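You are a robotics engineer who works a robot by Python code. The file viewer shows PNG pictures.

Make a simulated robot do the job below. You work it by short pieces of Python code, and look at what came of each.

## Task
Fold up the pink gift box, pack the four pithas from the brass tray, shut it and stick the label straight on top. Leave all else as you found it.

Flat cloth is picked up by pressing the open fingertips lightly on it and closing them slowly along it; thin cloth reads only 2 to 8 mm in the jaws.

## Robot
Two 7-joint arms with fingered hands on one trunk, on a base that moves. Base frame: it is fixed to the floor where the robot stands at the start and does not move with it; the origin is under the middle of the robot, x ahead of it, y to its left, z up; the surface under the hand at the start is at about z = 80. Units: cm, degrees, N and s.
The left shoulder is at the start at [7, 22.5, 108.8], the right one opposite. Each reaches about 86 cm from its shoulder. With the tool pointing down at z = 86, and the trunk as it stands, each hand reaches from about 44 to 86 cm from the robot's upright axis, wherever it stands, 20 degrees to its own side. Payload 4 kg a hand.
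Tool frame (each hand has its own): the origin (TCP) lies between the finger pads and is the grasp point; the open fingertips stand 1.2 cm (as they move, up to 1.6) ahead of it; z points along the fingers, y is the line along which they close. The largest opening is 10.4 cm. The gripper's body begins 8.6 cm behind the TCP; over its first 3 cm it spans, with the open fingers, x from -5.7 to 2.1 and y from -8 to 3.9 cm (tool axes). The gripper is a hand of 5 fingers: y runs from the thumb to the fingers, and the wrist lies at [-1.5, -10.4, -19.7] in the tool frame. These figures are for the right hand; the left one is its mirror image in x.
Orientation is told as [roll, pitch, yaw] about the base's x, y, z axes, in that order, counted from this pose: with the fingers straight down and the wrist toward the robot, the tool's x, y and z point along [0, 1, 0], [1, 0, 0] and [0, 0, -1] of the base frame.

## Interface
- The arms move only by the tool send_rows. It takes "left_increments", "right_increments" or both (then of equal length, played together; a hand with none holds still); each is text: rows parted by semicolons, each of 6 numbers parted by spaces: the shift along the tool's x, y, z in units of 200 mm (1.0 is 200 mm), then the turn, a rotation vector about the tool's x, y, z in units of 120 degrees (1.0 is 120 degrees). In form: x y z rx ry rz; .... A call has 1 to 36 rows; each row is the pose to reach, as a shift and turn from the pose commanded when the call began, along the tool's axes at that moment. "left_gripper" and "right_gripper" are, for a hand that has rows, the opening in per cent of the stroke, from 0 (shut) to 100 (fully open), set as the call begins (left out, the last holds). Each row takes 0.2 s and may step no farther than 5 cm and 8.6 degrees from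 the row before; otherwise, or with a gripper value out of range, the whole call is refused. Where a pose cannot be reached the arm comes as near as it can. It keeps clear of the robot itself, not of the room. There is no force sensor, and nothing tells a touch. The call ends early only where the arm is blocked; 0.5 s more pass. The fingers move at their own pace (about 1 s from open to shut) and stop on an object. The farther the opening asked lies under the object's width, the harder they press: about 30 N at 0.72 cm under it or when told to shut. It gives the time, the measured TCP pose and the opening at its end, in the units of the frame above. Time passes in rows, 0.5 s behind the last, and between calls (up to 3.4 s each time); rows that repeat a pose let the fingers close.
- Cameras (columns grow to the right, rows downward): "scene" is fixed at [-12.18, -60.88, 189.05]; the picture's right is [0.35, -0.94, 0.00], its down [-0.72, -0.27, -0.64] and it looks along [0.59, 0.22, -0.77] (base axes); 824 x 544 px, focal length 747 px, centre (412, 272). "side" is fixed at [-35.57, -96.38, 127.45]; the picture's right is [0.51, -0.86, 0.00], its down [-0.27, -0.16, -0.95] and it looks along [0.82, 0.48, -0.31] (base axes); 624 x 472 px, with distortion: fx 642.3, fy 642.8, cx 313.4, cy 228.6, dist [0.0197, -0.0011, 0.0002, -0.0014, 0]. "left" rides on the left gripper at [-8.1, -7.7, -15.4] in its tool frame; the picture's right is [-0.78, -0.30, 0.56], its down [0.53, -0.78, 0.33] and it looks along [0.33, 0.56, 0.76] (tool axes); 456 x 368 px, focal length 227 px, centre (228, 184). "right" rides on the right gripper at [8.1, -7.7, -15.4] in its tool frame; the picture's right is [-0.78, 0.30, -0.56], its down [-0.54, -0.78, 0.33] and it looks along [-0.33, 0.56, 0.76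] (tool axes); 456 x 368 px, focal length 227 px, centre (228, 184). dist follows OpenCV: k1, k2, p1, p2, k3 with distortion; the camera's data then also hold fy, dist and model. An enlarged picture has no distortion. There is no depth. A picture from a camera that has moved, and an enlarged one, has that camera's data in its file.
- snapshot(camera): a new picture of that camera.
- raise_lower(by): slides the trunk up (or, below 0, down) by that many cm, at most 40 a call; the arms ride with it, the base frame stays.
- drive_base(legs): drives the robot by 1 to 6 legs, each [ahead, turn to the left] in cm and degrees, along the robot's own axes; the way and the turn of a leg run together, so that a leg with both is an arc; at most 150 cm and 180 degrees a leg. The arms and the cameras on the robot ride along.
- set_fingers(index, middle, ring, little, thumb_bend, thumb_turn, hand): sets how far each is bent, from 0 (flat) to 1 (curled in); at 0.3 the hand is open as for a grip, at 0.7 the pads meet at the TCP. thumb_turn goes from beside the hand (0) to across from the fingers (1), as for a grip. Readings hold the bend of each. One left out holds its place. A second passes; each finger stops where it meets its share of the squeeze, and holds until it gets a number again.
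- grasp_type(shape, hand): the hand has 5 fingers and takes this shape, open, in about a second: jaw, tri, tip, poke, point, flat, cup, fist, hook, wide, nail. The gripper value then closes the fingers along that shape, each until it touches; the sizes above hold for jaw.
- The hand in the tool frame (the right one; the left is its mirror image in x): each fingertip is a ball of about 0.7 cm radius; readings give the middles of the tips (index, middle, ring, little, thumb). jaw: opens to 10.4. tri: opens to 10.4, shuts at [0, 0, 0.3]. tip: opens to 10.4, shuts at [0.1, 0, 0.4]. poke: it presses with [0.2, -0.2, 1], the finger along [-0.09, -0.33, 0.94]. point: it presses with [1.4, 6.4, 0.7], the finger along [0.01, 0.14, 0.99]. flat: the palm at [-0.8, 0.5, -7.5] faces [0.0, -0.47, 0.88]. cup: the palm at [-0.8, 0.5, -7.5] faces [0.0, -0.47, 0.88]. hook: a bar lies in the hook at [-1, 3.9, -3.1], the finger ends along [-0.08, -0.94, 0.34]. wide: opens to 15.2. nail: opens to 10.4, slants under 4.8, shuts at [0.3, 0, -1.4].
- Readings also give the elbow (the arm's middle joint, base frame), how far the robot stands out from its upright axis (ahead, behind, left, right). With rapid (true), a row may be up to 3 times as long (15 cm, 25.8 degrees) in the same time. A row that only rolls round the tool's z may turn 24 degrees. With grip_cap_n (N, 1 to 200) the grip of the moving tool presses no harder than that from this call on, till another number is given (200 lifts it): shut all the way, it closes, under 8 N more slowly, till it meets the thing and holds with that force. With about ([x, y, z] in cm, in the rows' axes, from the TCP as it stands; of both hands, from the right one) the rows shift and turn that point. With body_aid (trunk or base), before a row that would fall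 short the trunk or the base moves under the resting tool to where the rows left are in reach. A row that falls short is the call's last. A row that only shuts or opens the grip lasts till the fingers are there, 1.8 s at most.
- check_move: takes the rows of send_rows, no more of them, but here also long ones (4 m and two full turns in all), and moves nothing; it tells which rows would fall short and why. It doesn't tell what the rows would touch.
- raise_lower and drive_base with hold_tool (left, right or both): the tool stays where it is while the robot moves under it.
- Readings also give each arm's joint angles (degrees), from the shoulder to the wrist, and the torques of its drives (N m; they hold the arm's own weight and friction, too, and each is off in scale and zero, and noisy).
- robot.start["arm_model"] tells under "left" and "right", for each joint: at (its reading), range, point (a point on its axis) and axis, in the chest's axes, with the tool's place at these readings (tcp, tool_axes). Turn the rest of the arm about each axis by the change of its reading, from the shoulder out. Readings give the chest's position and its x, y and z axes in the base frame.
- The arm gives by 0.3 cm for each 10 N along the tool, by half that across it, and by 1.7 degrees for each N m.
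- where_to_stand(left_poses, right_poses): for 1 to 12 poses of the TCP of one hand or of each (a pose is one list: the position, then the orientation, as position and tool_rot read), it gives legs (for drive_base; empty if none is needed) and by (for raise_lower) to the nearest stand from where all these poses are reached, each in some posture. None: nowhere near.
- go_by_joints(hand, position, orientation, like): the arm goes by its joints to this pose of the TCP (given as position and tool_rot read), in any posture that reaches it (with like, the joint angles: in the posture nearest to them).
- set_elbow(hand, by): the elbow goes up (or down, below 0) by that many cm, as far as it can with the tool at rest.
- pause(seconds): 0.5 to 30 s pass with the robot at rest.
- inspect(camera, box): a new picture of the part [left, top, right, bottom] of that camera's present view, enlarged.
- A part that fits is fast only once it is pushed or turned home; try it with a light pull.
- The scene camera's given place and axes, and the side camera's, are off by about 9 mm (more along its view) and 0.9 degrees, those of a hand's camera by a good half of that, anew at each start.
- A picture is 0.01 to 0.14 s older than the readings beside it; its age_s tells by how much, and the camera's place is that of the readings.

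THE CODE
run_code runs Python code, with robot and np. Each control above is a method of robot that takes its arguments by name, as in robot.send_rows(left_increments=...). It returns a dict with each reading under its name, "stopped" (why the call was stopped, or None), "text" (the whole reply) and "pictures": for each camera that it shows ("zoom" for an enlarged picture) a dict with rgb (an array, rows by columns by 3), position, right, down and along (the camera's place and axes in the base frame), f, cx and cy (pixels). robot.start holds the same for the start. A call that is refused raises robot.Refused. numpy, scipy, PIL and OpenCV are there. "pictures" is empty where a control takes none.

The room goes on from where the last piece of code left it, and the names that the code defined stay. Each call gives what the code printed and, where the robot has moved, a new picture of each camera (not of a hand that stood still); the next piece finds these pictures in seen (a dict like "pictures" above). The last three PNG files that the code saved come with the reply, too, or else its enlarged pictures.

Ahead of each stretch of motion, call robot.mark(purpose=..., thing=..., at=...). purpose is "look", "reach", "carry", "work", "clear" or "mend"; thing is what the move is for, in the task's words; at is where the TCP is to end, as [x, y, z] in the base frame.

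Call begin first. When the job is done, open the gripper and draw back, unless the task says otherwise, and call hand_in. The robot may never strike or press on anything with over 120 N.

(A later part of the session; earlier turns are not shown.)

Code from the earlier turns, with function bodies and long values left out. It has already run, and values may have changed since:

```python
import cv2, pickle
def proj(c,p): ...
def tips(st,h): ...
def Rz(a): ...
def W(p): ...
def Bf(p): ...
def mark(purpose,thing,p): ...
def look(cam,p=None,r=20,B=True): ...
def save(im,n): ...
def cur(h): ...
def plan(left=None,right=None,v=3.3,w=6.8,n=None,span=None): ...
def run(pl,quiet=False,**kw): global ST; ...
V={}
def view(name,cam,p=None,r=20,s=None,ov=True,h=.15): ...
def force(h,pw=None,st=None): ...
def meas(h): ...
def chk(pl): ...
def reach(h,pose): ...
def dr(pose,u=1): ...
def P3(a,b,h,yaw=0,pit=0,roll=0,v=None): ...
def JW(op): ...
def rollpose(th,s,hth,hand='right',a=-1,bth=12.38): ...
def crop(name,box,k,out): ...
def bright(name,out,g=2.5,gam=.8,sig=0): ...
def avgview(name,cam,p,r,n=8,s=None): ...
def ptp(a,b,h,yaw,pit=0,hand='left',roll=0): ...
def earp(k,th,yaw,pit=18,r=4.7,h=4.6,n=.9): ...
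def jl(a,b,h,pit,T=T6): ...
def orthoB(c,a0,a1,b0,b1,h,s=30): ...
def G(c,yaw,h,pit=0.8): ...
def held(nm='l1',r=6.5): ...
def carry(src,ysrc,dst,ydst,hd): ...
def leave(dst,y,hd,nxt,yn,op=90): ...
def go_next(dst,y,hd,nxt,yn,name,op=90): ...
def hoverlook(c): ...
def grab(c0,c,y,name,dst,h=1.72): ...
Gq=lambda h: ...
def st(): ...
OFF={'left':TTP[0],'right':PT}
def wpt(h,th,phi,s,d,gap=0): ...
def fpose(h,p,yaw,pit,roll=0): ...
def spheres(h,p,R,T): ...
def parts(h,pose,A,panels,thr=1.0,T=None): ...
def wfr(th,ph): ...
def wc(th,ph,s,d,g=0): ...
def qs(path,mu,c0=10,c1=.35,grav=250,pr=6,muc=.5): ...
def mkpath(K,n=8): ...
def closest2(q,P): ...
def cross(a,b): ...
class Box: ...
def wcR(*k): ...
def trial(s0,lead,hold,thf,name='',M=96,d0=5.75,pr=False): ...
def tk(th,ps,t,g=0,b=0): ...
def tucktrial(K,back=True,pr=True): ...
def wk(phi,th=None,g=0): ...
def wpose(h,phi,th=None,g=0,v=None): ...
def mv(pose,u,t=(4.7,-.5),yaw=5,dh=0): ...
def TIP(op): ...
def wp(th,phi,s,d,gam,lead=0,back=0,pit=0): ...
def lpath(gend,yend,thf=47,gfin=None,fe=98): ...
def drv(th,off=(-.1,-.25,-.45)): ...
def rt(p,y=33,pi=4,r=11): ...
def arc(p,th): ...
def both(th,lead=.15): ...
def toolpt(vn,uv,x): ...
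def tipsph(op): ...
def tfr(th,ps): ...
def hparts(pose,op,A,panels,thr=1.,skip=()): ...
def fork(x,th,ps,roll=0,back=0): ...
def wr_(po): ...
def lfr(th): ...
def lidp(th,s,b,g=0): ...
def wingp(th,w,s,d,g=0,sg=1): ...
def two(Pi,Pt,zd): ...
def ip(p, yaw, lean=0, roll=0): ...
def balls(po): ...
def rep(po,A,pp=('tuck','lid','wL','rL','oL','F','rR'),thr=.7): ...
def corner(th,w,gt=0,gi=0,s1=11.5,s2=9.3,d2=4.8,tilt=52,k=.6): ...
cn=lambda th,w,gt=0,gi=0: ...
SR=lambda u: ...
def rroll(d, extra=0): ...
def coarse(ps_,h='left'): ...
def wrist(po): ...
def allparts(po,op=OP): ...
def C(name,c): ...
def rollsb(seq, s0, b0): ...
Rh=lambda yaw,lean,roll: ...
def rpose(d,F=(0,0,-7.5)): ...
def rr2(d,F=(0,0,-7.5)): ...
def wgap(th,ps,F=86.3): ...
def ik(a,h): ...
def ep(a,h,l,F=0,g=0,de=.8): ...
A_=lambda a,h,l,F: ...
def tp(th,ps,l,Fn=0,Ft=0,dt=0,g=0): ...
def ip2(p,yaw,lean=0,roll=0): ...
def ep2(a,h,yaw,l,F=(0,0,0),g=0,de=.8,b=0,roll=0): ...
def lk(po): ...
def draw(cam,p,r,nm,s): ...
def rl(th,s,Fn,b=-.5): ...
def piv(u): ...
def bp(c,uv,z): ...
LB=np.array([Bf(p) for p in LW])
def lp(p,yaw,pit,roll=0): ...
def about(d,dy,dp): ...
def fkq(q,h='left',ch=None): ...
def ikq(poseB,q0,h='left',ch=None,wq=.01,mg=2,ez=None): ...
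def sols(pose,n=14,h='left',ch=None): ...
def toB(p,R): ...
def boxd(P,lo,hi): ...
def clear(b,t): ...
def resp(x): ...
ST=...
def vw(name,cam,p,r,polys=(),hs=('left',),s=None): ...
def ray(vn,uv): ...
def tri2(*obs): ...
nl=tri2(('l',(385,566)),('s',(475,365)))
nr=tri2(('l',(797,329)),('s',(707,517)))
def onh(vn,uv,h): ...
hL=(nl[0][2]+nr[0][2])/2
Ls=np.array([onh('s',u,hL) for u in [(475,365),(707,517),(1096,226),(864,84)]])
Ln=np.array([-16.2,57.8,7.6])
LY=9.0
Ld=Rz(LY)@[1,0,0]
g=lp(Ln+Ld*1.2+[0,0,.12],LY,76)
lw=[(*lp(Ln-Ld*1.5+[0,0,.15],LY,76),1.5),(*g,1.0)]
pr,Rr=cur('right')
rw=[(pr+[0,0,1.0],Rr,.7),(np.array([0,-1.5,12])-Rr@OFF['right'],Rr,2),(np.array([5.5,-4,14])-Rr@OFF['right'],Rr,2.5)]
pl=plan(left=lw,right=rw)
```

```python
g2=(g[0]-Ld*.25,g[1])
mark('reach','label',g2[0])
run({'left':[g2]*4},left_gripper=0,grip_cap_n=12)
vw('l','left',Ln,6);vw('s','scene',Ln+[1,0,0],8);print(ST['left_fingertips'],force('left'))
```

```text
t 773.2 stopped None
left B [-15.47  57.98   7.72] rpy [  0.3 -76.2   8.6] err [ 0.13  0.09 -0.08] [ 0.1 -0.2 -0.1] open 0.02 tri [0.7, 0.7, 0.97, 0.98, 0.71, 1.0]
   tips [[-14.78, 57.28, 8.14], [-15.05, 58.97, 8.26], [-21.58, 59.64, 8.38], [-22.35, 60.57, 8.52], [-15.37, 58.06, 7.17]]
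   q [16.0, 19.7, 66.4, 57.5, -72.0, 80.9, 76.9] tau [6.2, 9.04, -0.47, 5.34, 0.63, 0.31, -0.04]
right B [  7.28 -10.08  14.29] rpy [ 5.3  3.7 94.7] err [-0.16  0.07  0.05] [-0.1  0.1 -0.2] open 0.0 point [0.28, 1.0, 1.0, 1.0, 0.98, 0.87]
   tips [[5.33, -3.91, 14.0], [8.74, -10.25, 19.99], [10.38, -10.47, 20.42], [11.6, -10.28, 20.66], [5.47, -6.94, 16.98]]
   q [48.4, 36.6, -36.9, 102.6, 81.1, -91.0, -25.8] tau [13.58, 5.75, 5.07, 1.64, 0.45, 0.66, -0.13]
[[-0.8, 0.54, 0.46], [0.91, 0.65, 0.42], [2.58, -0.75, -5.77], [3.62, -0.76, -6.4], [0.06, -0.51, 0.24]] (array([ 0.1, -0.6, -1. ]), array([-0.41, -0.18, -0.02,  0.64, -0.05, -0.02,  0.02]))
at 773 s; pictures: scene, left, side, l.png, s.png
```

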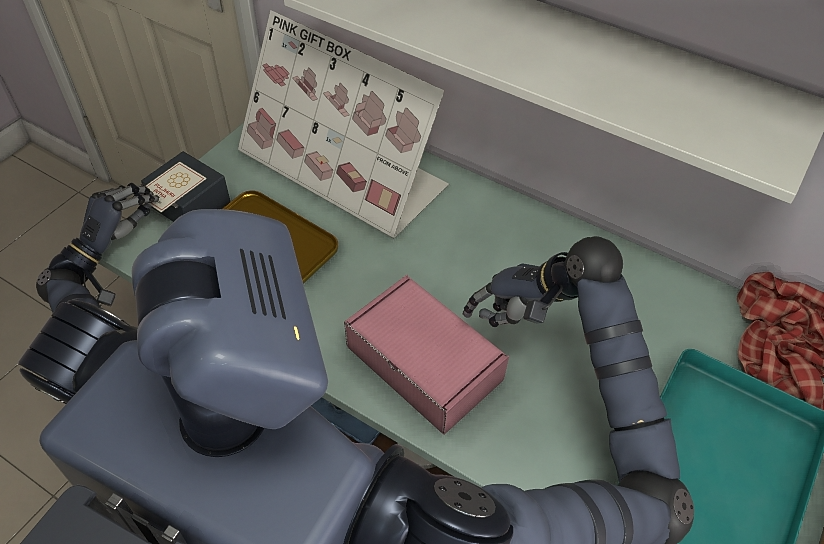

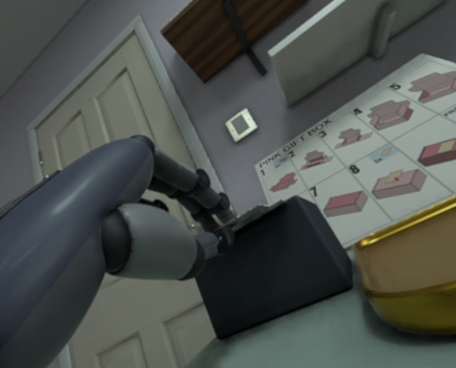

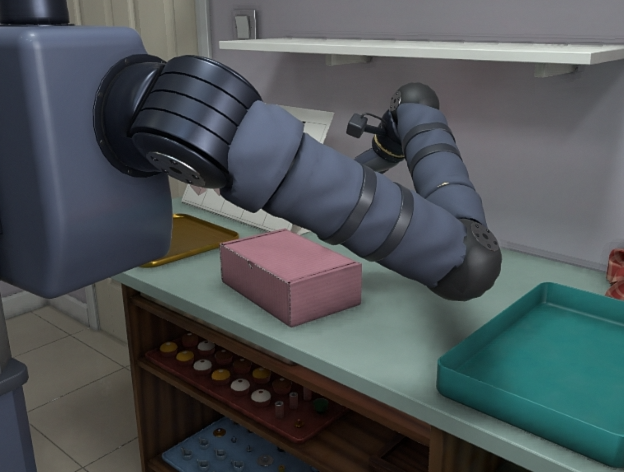

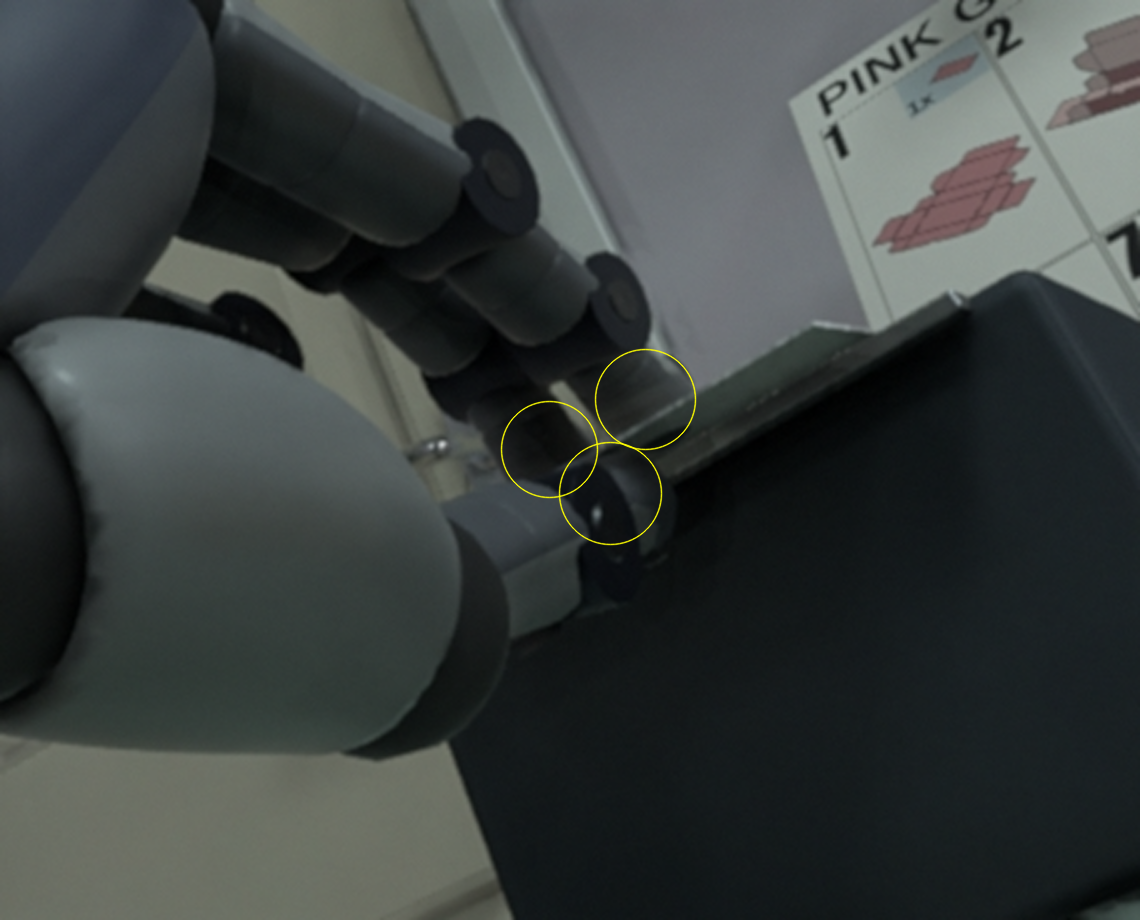

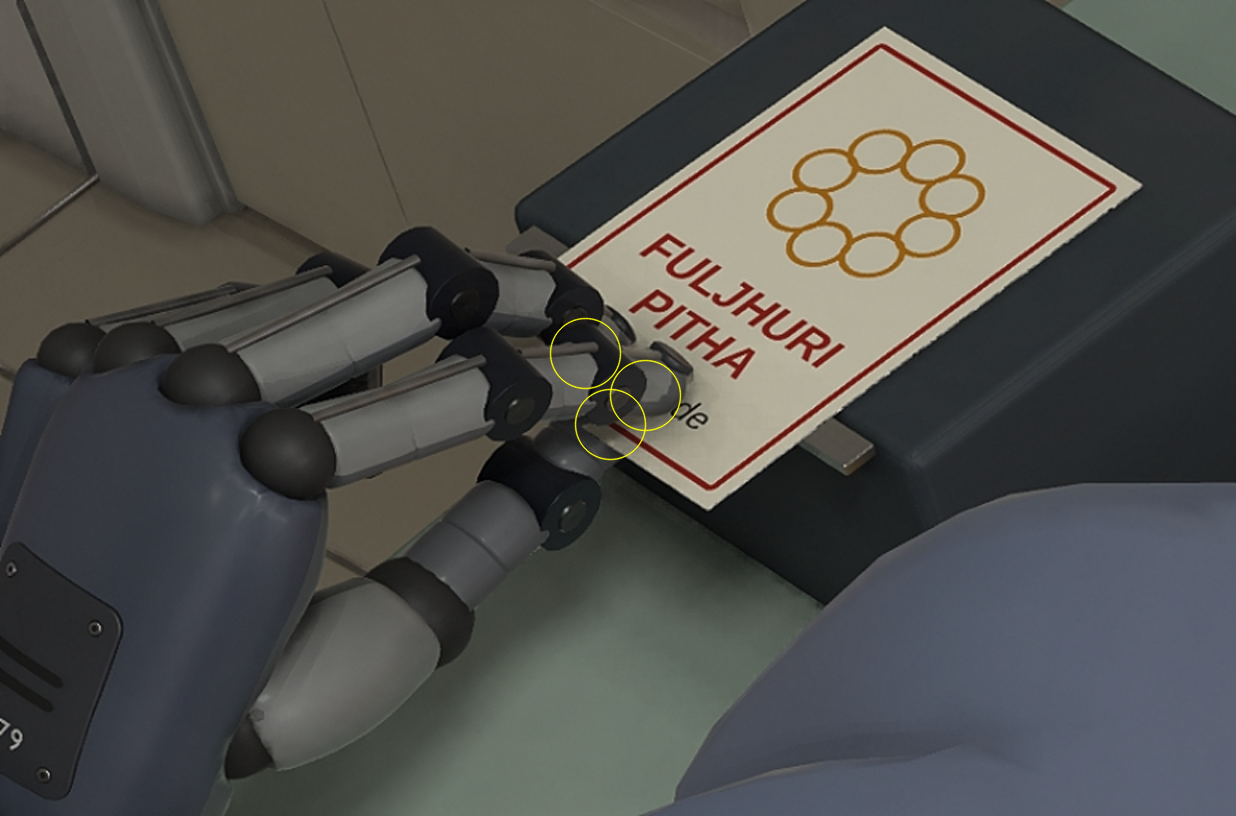

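```python
p,R=cur('left')
lw=[(p-Ld*.6+[0,0,.25],R,.35),(p-Ld*1.6+[0,0,1.2],R,.7),(p-Ld*2.6+[0,0,3.2],R,1.2)]
pl=plan(left=lw)
if chk(pl):
    mark('carry','label',lw[-1][0]);run(pl)
    pc=meas('left')[0]+Ld*4
    vw('l','left',pc,8);vw('s','scene',pc,10);print(ST['left_fingertips'],force('left'))
```

```text
7 rows: ok
t 775.1 stopped None
left B [-17.93  57.51  10.83] rpy [  0.2 -75.9   9. ] err [ 0.24  0.02 -0.17] [0.  0.1 0.2] open 0.01 tri [0.71, 0.7, 1.0, 1.0, 0.71, 1.0]
   tips [[-17.38, 56.84, 11.28], [-17.64, 58.58, 11.23], [-24.69, 58.97, 12.01], [-25.39, 60.08, 12.04], [-17.87, 57.63, 10.29]]
   q [13.2, 18.3, 68.4, 67.1, -72.2, 80.4, 84.7] tau [6.7, 9.04, -0.71, 6.27, 0.95, 0.03, -0.07]
right B [  7.28 -10.03  14.29] rpy [ 5.3  3.7 94.7] err [-0.17  0.13  0.05] [-0.1  0.1 -0.2] open 0.0 point [0.28, 1.0, 1.0, 1.0, 0.98, 0.87]
   tips [[5.33, -3.86, 14.0], [8.74, -10.2, 19.99], [10.37, -10.42, 20.42], [11.6, -10.23, 20.66], [5.46, -6.88, 16.98]]
   q [48.4, 36.5, -36.9, 102.6, 81.1, -91.1, -25.7] tau [13.29, 5.73, 4.99, 1.46, 0.45, 0.63, -0.14]
[[-0.75, 0.54, 0.31], [1.01, 0.49, 0.35], [2.52, -0.43, -6.53], [3.73, -0.53, -7.04], [0.1, -0.51, 0.21]] (array([2.1, 0.5, 0.8]), array([-0.47, -0.75,  0.06,  0.93, -0.06, -0.02,  0.  ]))
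at 775 s; pictures: scene, left, side, l.png, s.png
```

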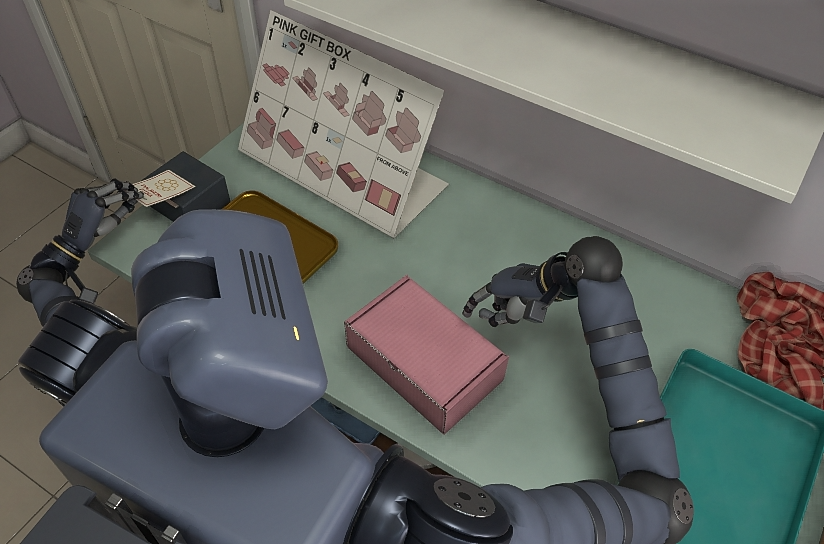

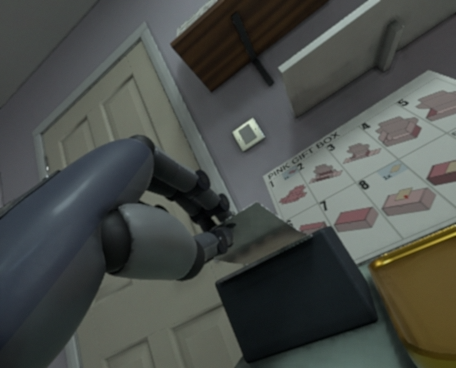

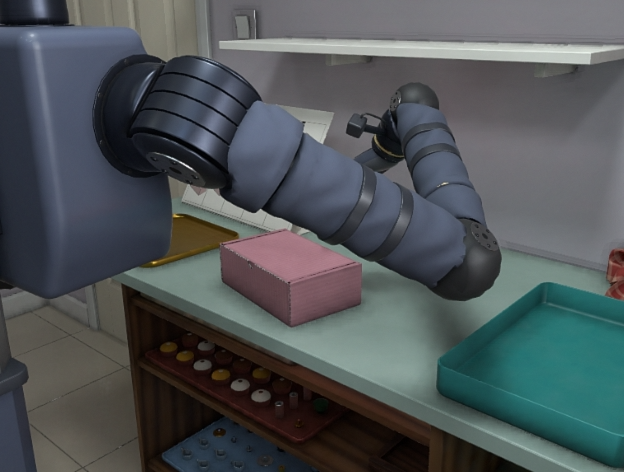

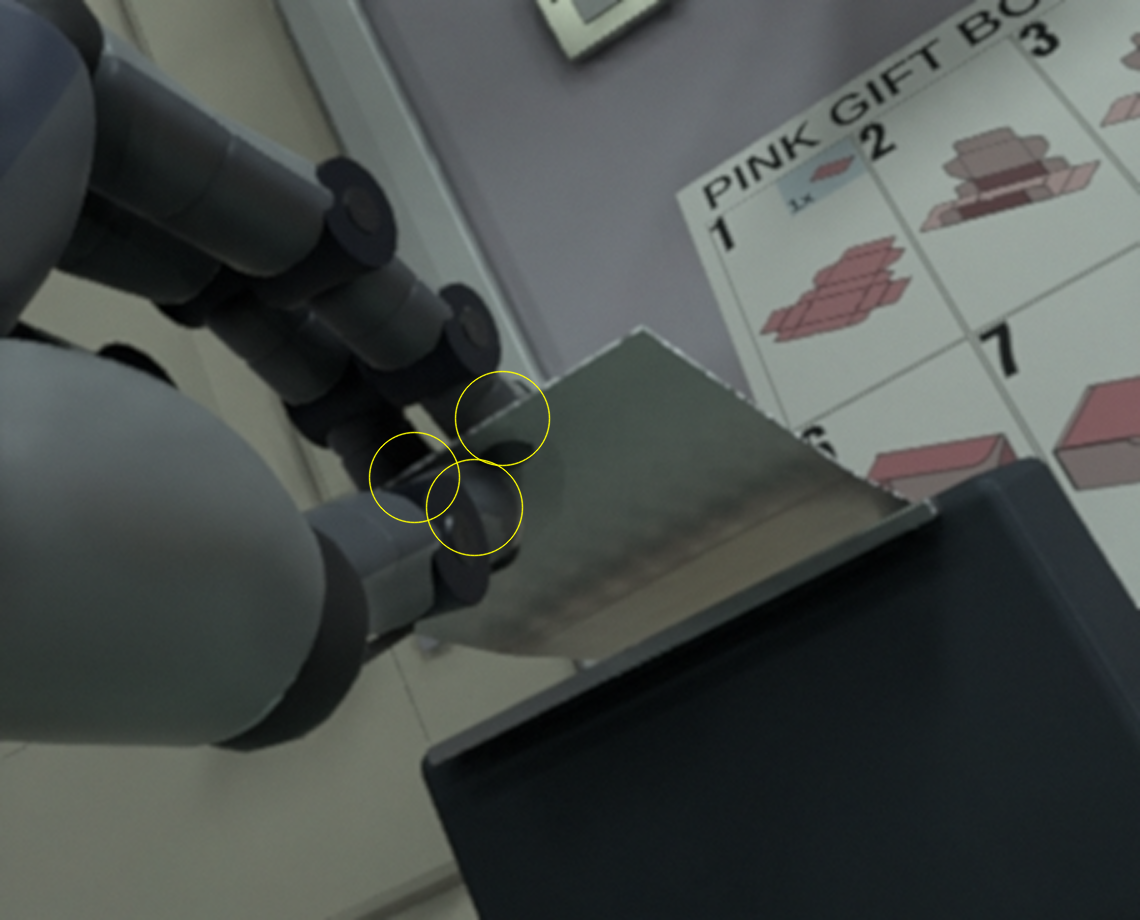

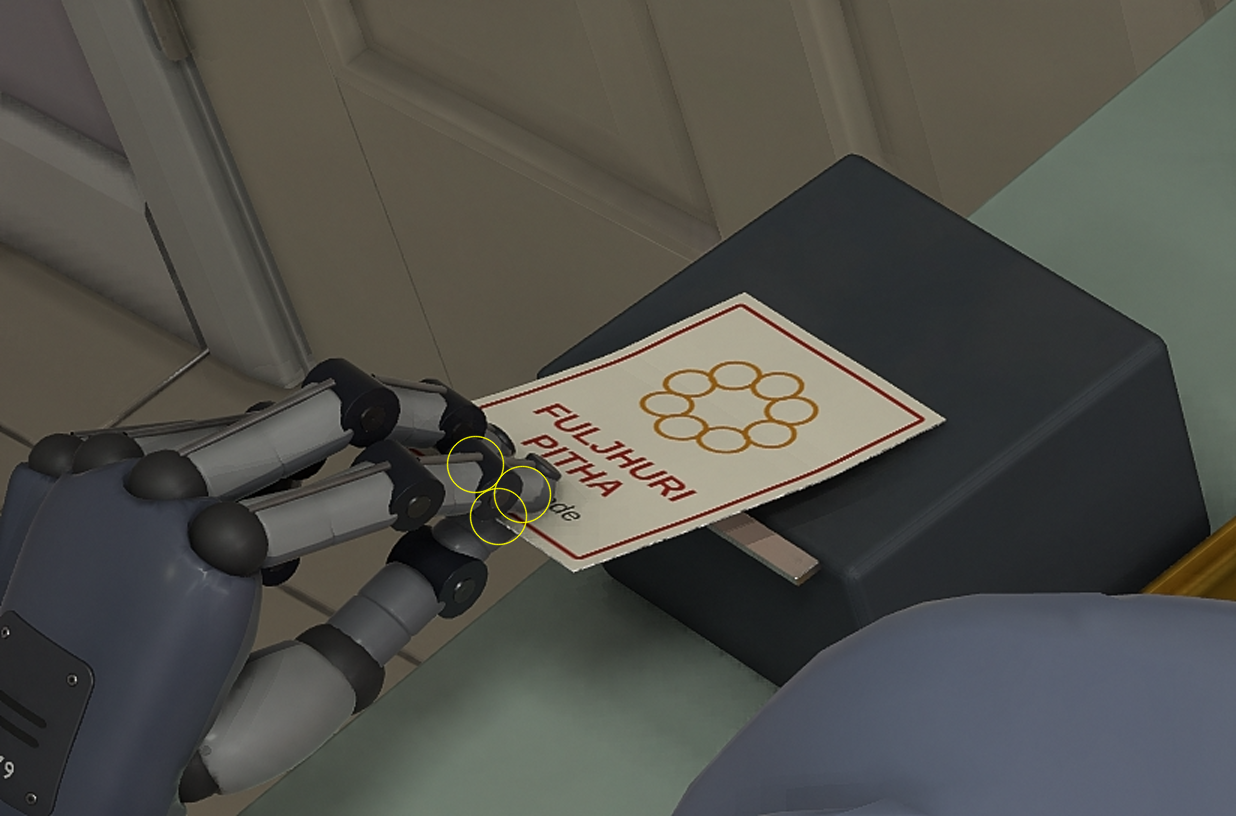

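```python
lw=[(*lp([-19,56,16.5],8,77),2.2),lp([-18,48,20.5],6,78),lp([-13.5,24,21],2,78),lp([-9,3,20.5],0,78),(*lp([-8,-2,19.5],0,78),2.5)]
print([reach('left',w) for w in lw])
pl=plan(left=lw,v=3.6)
if chk(pl):
    mark('carry','label',lw[-1][0]);run(pl)
    pc=meas('left')[0]+[4,0,-3]
    vw('l','left',pc,9);vw('s','scene',pc,11);vw('r','right',pc,9);print(ST['left_fingertips'],force('left'))
```

```text
[51.5, 43.6, 28.2, 27.6, 30.3]
21 rows: ok
t 781.7 stopped None
left B [-8.14 -1.9  19.7 ] rpy [ -1.2 -78.    1.1] err [0.21 0.1  0.13] [-0.2 -0.  -0.1] open 0.01 tri [0.71, 0.7, 1.0, 1.0, 0.7, 1.0]
   tips [[-7.72, -2.64, 20.17], [-7.69, -0.88, 20.11], [-14.62, 0.62, 20.64], [-15.13, 1.84, 20.63], [-8.03, -1.72, 19.14]]
   q [-34.2, -0.5, -34.3, 130.6, 4.4, 15.6, -25.4] tau [-1.3, -2.95, -2.31, 6.9, -0.07, 0.85, 0.0]
right B [  7.26 -10.06  14.3 ] rpy [ 5.3  3.7 94.7] err [-0.19  0.1   0.06] [-0.1  0.1 -0.2] open 0.0 point [0.28, 1.0, 1.0, 1.0, 0.98, 0.87]
   tips [[5.31, -3.89, 14.01], [8.72, -10.23, 20.0], [10.35, -10.45, 20.43], [11.58, -10.26, 20.67], [5.44, -6.91, 16.99]]
   q [48.4, 36.5, -37.0, 102.6, 81.1, -91.0, -25.8] tau [13.27, 5.67, 5.11, 1.62, 0.45, 0.67, -0.15]
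[[-0.75, 0.54, 0.31], [1.01, 0.49, 0.35], [2.51, -0.42, -6.54], [3.73, -0.53, -7.04], [0.18, -0.53, 0.22]] (array([ 4.9, -1.5,  2.6]), array([-0.27,  0.58, -0.01,  0.79,  0.14, -0.1 ,  0.01]))
at 782 s; pictures: scene, left, side, l.png, s.png, r.png
```

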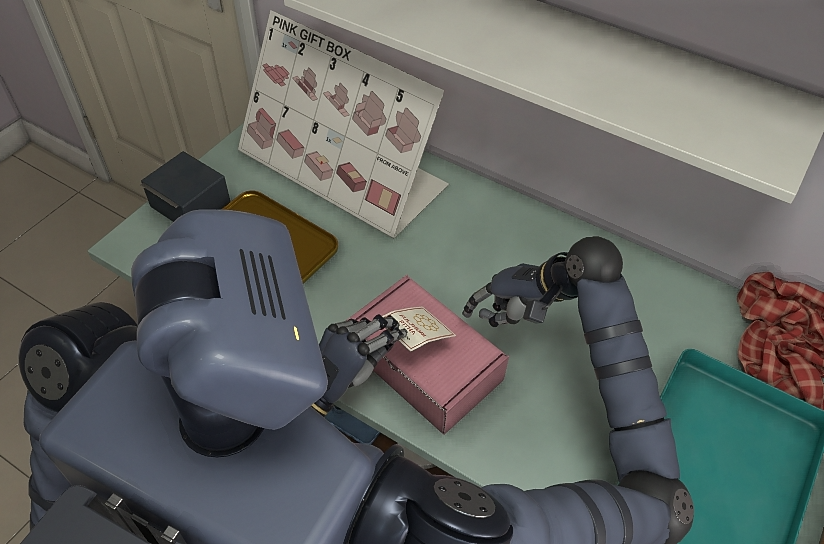

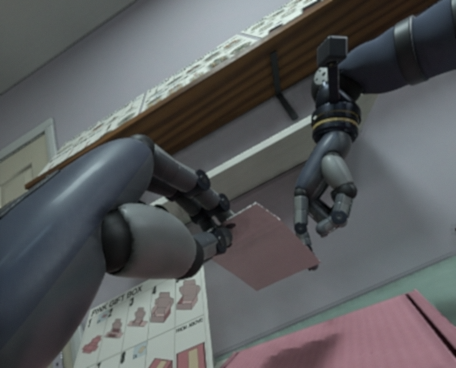

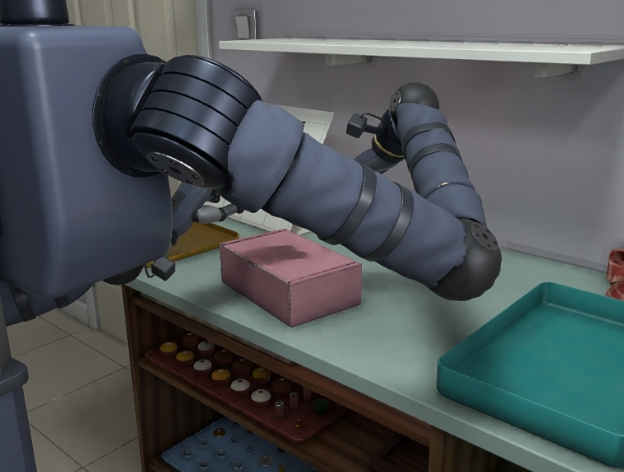

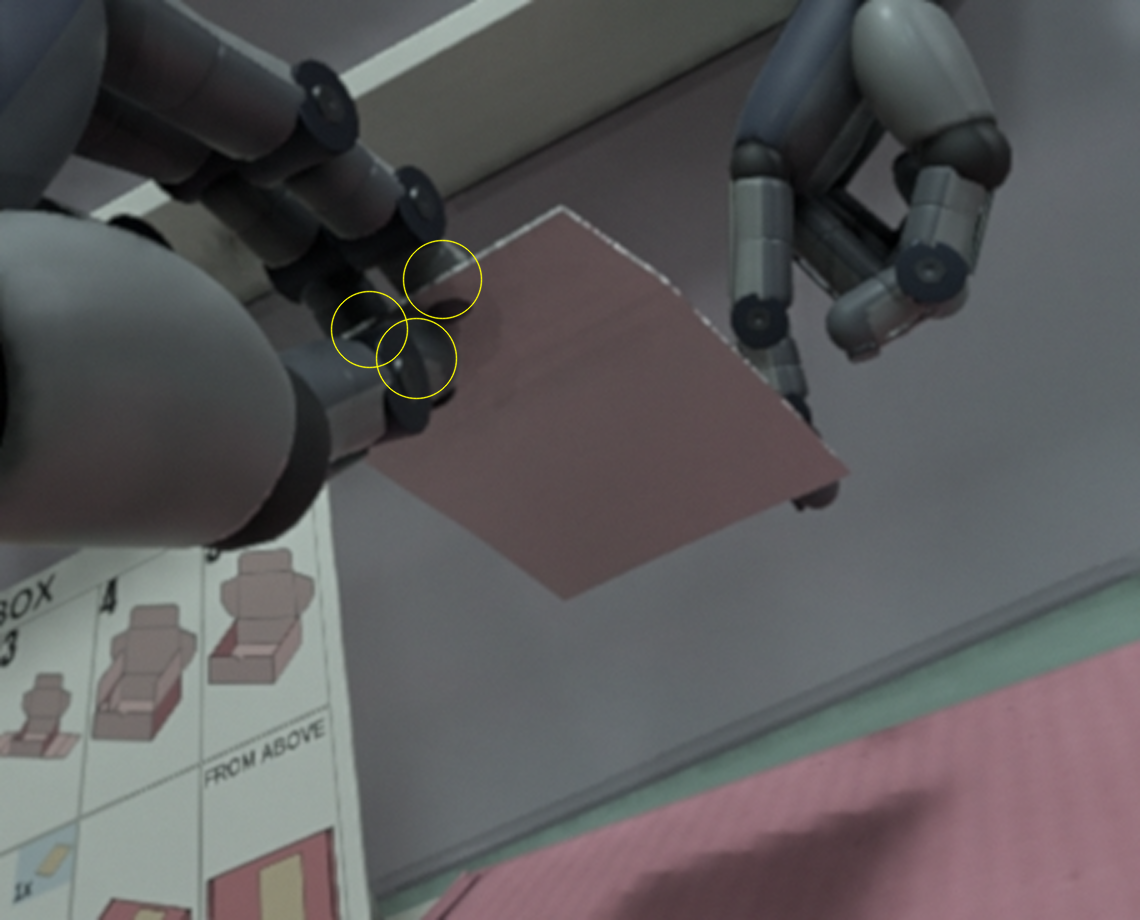

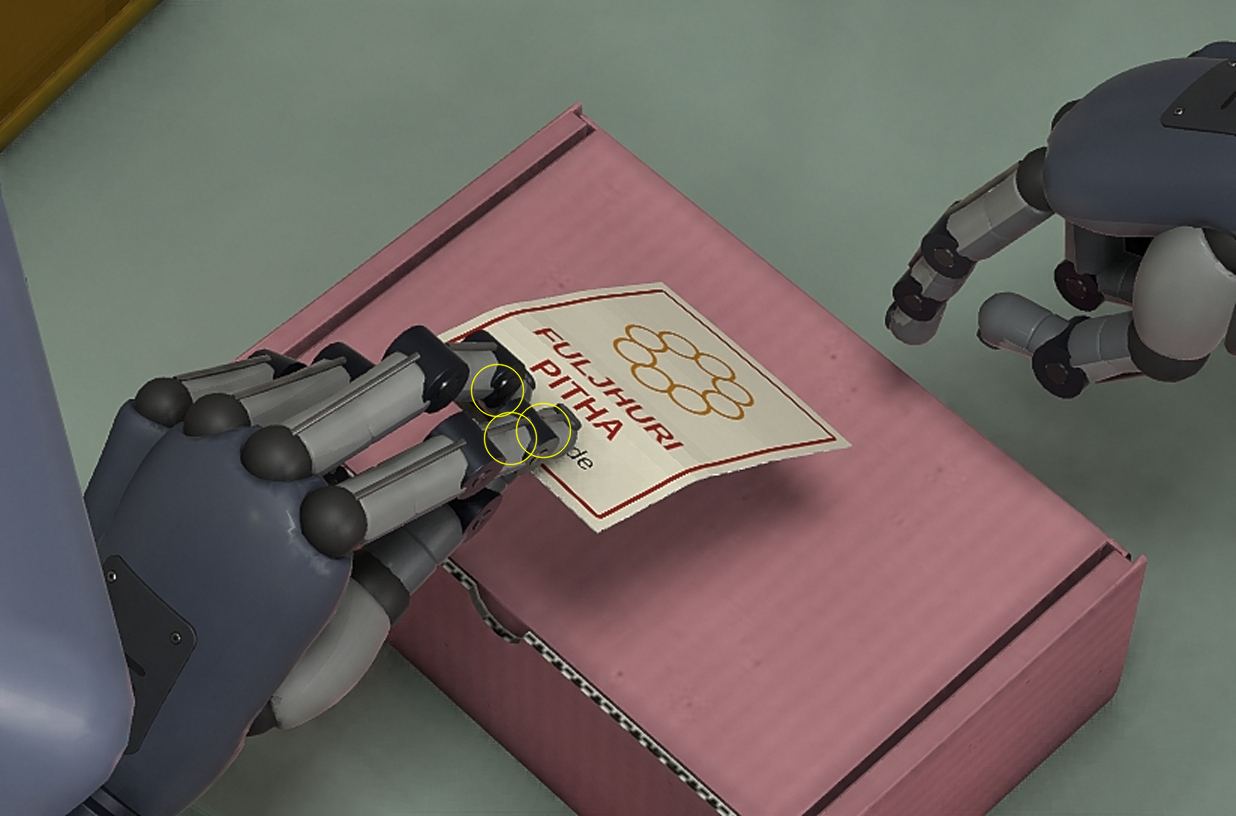

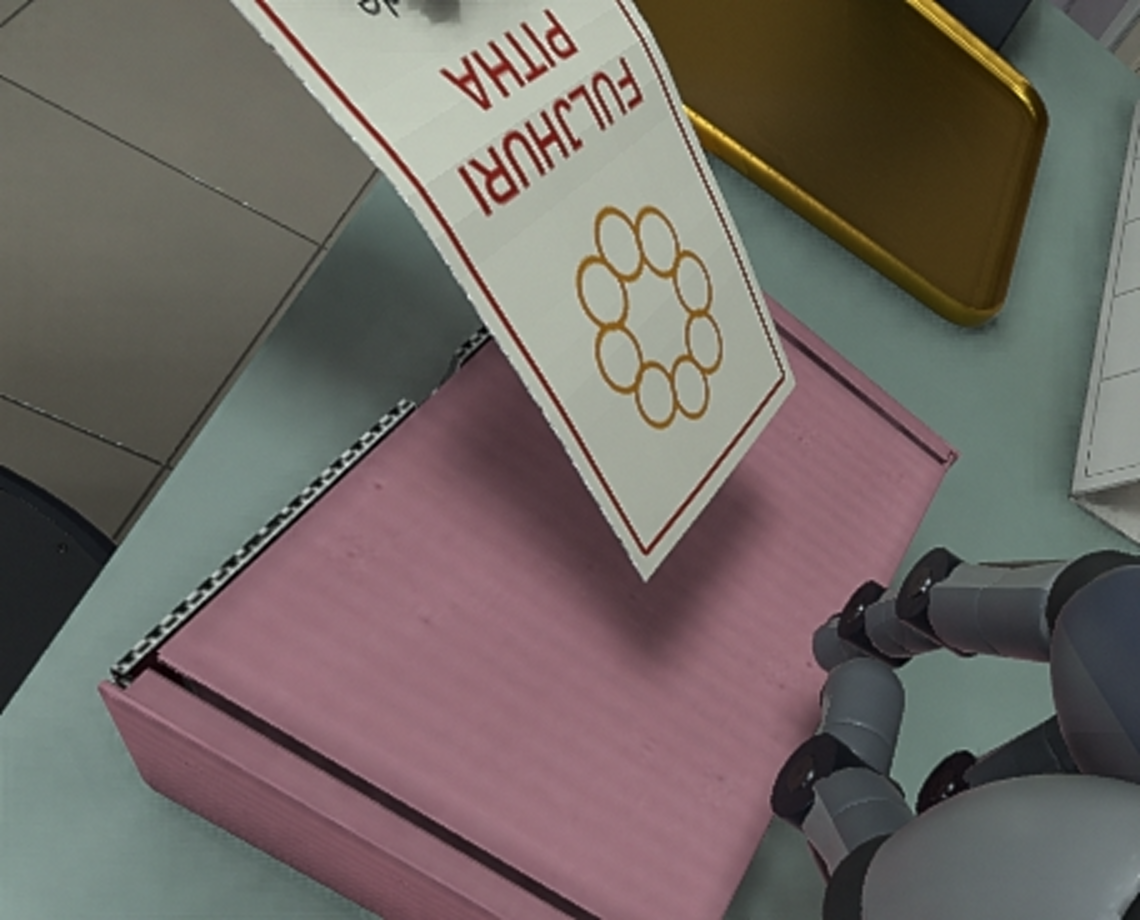

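```python
FR=tri2(('l',(850,472)),('s',(851,446)),('r',(645,581)));FL=tri2(('l',(565,601)),('s',(663,283)),('r',(795,381)));NR=tri2(('l',(562,205)),('s',(600,532)));BR=tri2(('l',(672,285)),('s',(697,483)),('r',(395,188)))
for n,x in zip('FR FL NR BR'.split(),(FR,FL,NR,BR)): print(n,x[0].round(2),x[1])
print('sr',tri2(('s',(851,446)),('r',(645,581))),tri2(('s',(663,283)),('r',(795,381))))
print('sl',tri2(('s',(851,446)),('l',(850,472))),tri2(('s',(663,283)),('l',(565,601))))
print('box',onh('s',(578,102),7.97),onh('s',(1145,560),7.97),onh('r',(99,686),7.97),onh('r',(958,456),7.97))
c=look('scene',[0,0,8],14);save(orthoB(c,-9,9,-14,14,7.9,40),'o')
c=look('right');save(orthoB(c,-9,9,-14,14,7.9,40),'o2')
```

```text
FR [ 0.85 -5.79 14.12] [0.18, 0.06, 0.12]
FL [ 0.94  1.75 14.14] [0.17, 0.12, 0.09]
NR [-8.71 -5.63 19.87] [0.11, 0.11]
BR [-5.32 -5.74 18.58] [0.1, 0.12, 0.08]
sr (array([ 0.87200307, -5.86261543, 14.06279362]), [0.03, 0.03]) (array([ 0.94704872,  1.59602186, 14.20324479]), [0.04, 0.04])
sl (array([ 0.84033796, -5.74622777, 14.16827707]), [0.12, 0.12]) (array([ 0.96315012,  1.78670043, 14.16871275]), [0.14, 0.14])
box [ 7.28545462 11.6217162   7.97460014] [  7.35983085 -11.76212266   7.97460014] [ -6.99413569 -11.95218592   7.97460014] [ 7.13871713 11.08818758  7.97460014]
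at 782 s; pictures: o.png, o2.png
```

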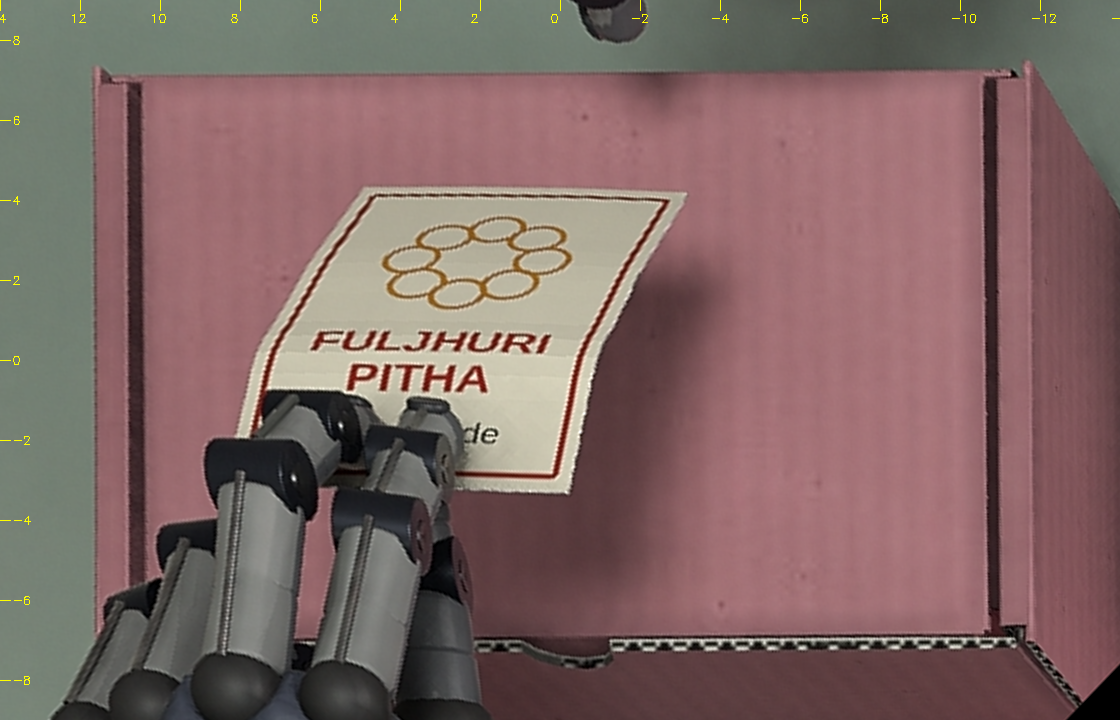

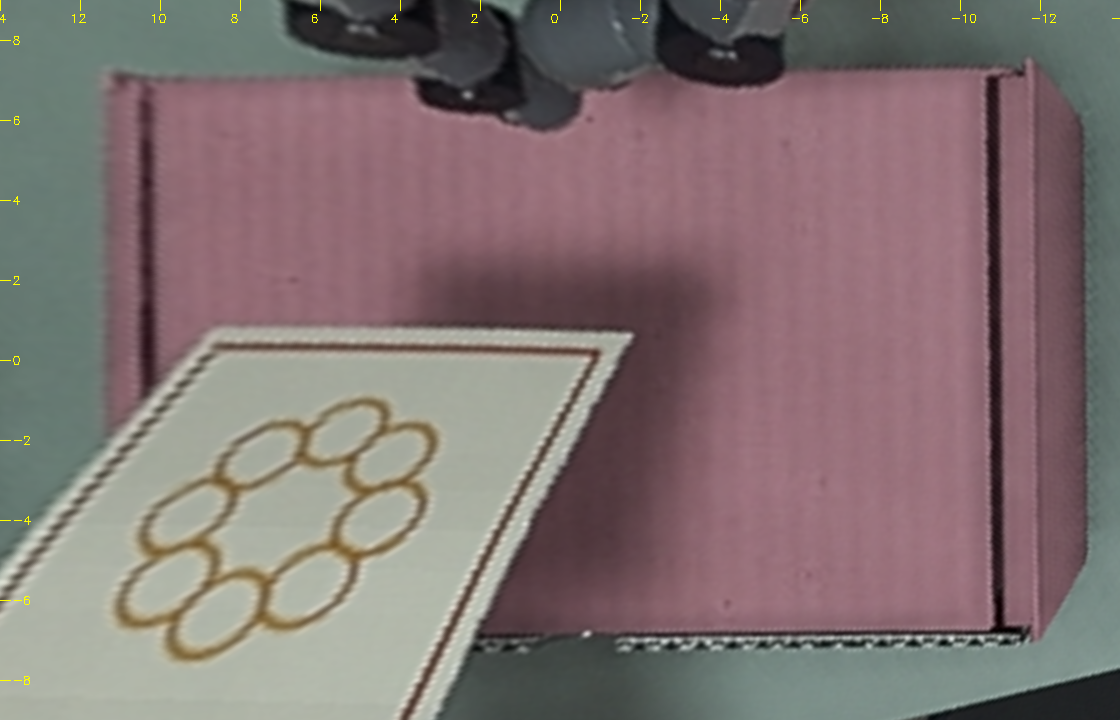

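```python
print(tri2(('s',(578,102)),('r',(958,456))))
p,R=cur('left');fe=np.array([.9,-2.02,14.13]);Q_=Rz(1.3)
tg=np.array([5.85,-2.05,8.9])
hov=(tg+Q_@(p-fe),Q_@R);print(hov[0])
lw=[((p+hov[0])/2+[.8,0,.4],hov[1],1.8),(*hov,1.2)]
pr,Rr=cur('right')
rw=[(np.array([5.6,-2.2,12.6])-Rr@OFF['right'],Rr)]
pl=plan(left=lw,right=rw)
if chk(pl):
    mark('carry','label',hov[0]);run(pl)
    pc=np.array([2,-2,9.5])
    vw('l','left',pc,8);vw('s','scene',pc,10,hs=());vw('r','right',pc,8,hs=())
```

```text
(array([ 7.3716345 , 11.77035817,  7.55123332]), [0.14, 0.14])
[-3.39042651 -2.23968946 14.34276909]
7 rows: ok
t 783.5 stopped None
left B [-3.33 -2.22 14.36] rpy [ -1.1 -78.    2.3] err [0.06 0.02 0.02] [-0.2 -0.  -0.1] open 0.01 tri [0.71, 0.71, 1.0, 1.0, 0.7, 1.0]
   tips [[-2.9, -2.96, 14.83], [-2.83, -1.25, 14.8], [-9.87, 0.16, 15.3], [-10.41, 1.36, 15.29], [-3.23, -2.04, 13.8]]
   q [-24.3, -0.6, -34.2, 116.0, 17.4, 22.9, -34.5] tau [0.48, -4.46, -2.03, 6.76, -0.31, 0.91, -0.01]
right B [ 7.49 -8.24 13.02] rpy [ 5.3  3.7 94.7] err [-0.05  0.11  0.18] [-0.1  0.1 -0.2] open 0.0 point [0.28, 1.0, 1.0, 1.0, 0.98, 0.87]
   tips [[5.54, -2.08, 12.73], [8.95, -8.42, 18.72], [10.59, -8.64, 19.15], [11.81, -8.45, 19.39], [5.68, -5.1, 15.71]]
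   q [48.5, 33.9, -38.8, 100.3, 78.8, -89.6, -26.1] tau [14.18, 4.56, 5.23, 1.79, 0.42, 0.65, -0.13]
at 783 s; pictures: scene, right, left, side, l.png, s.png, r.png
```

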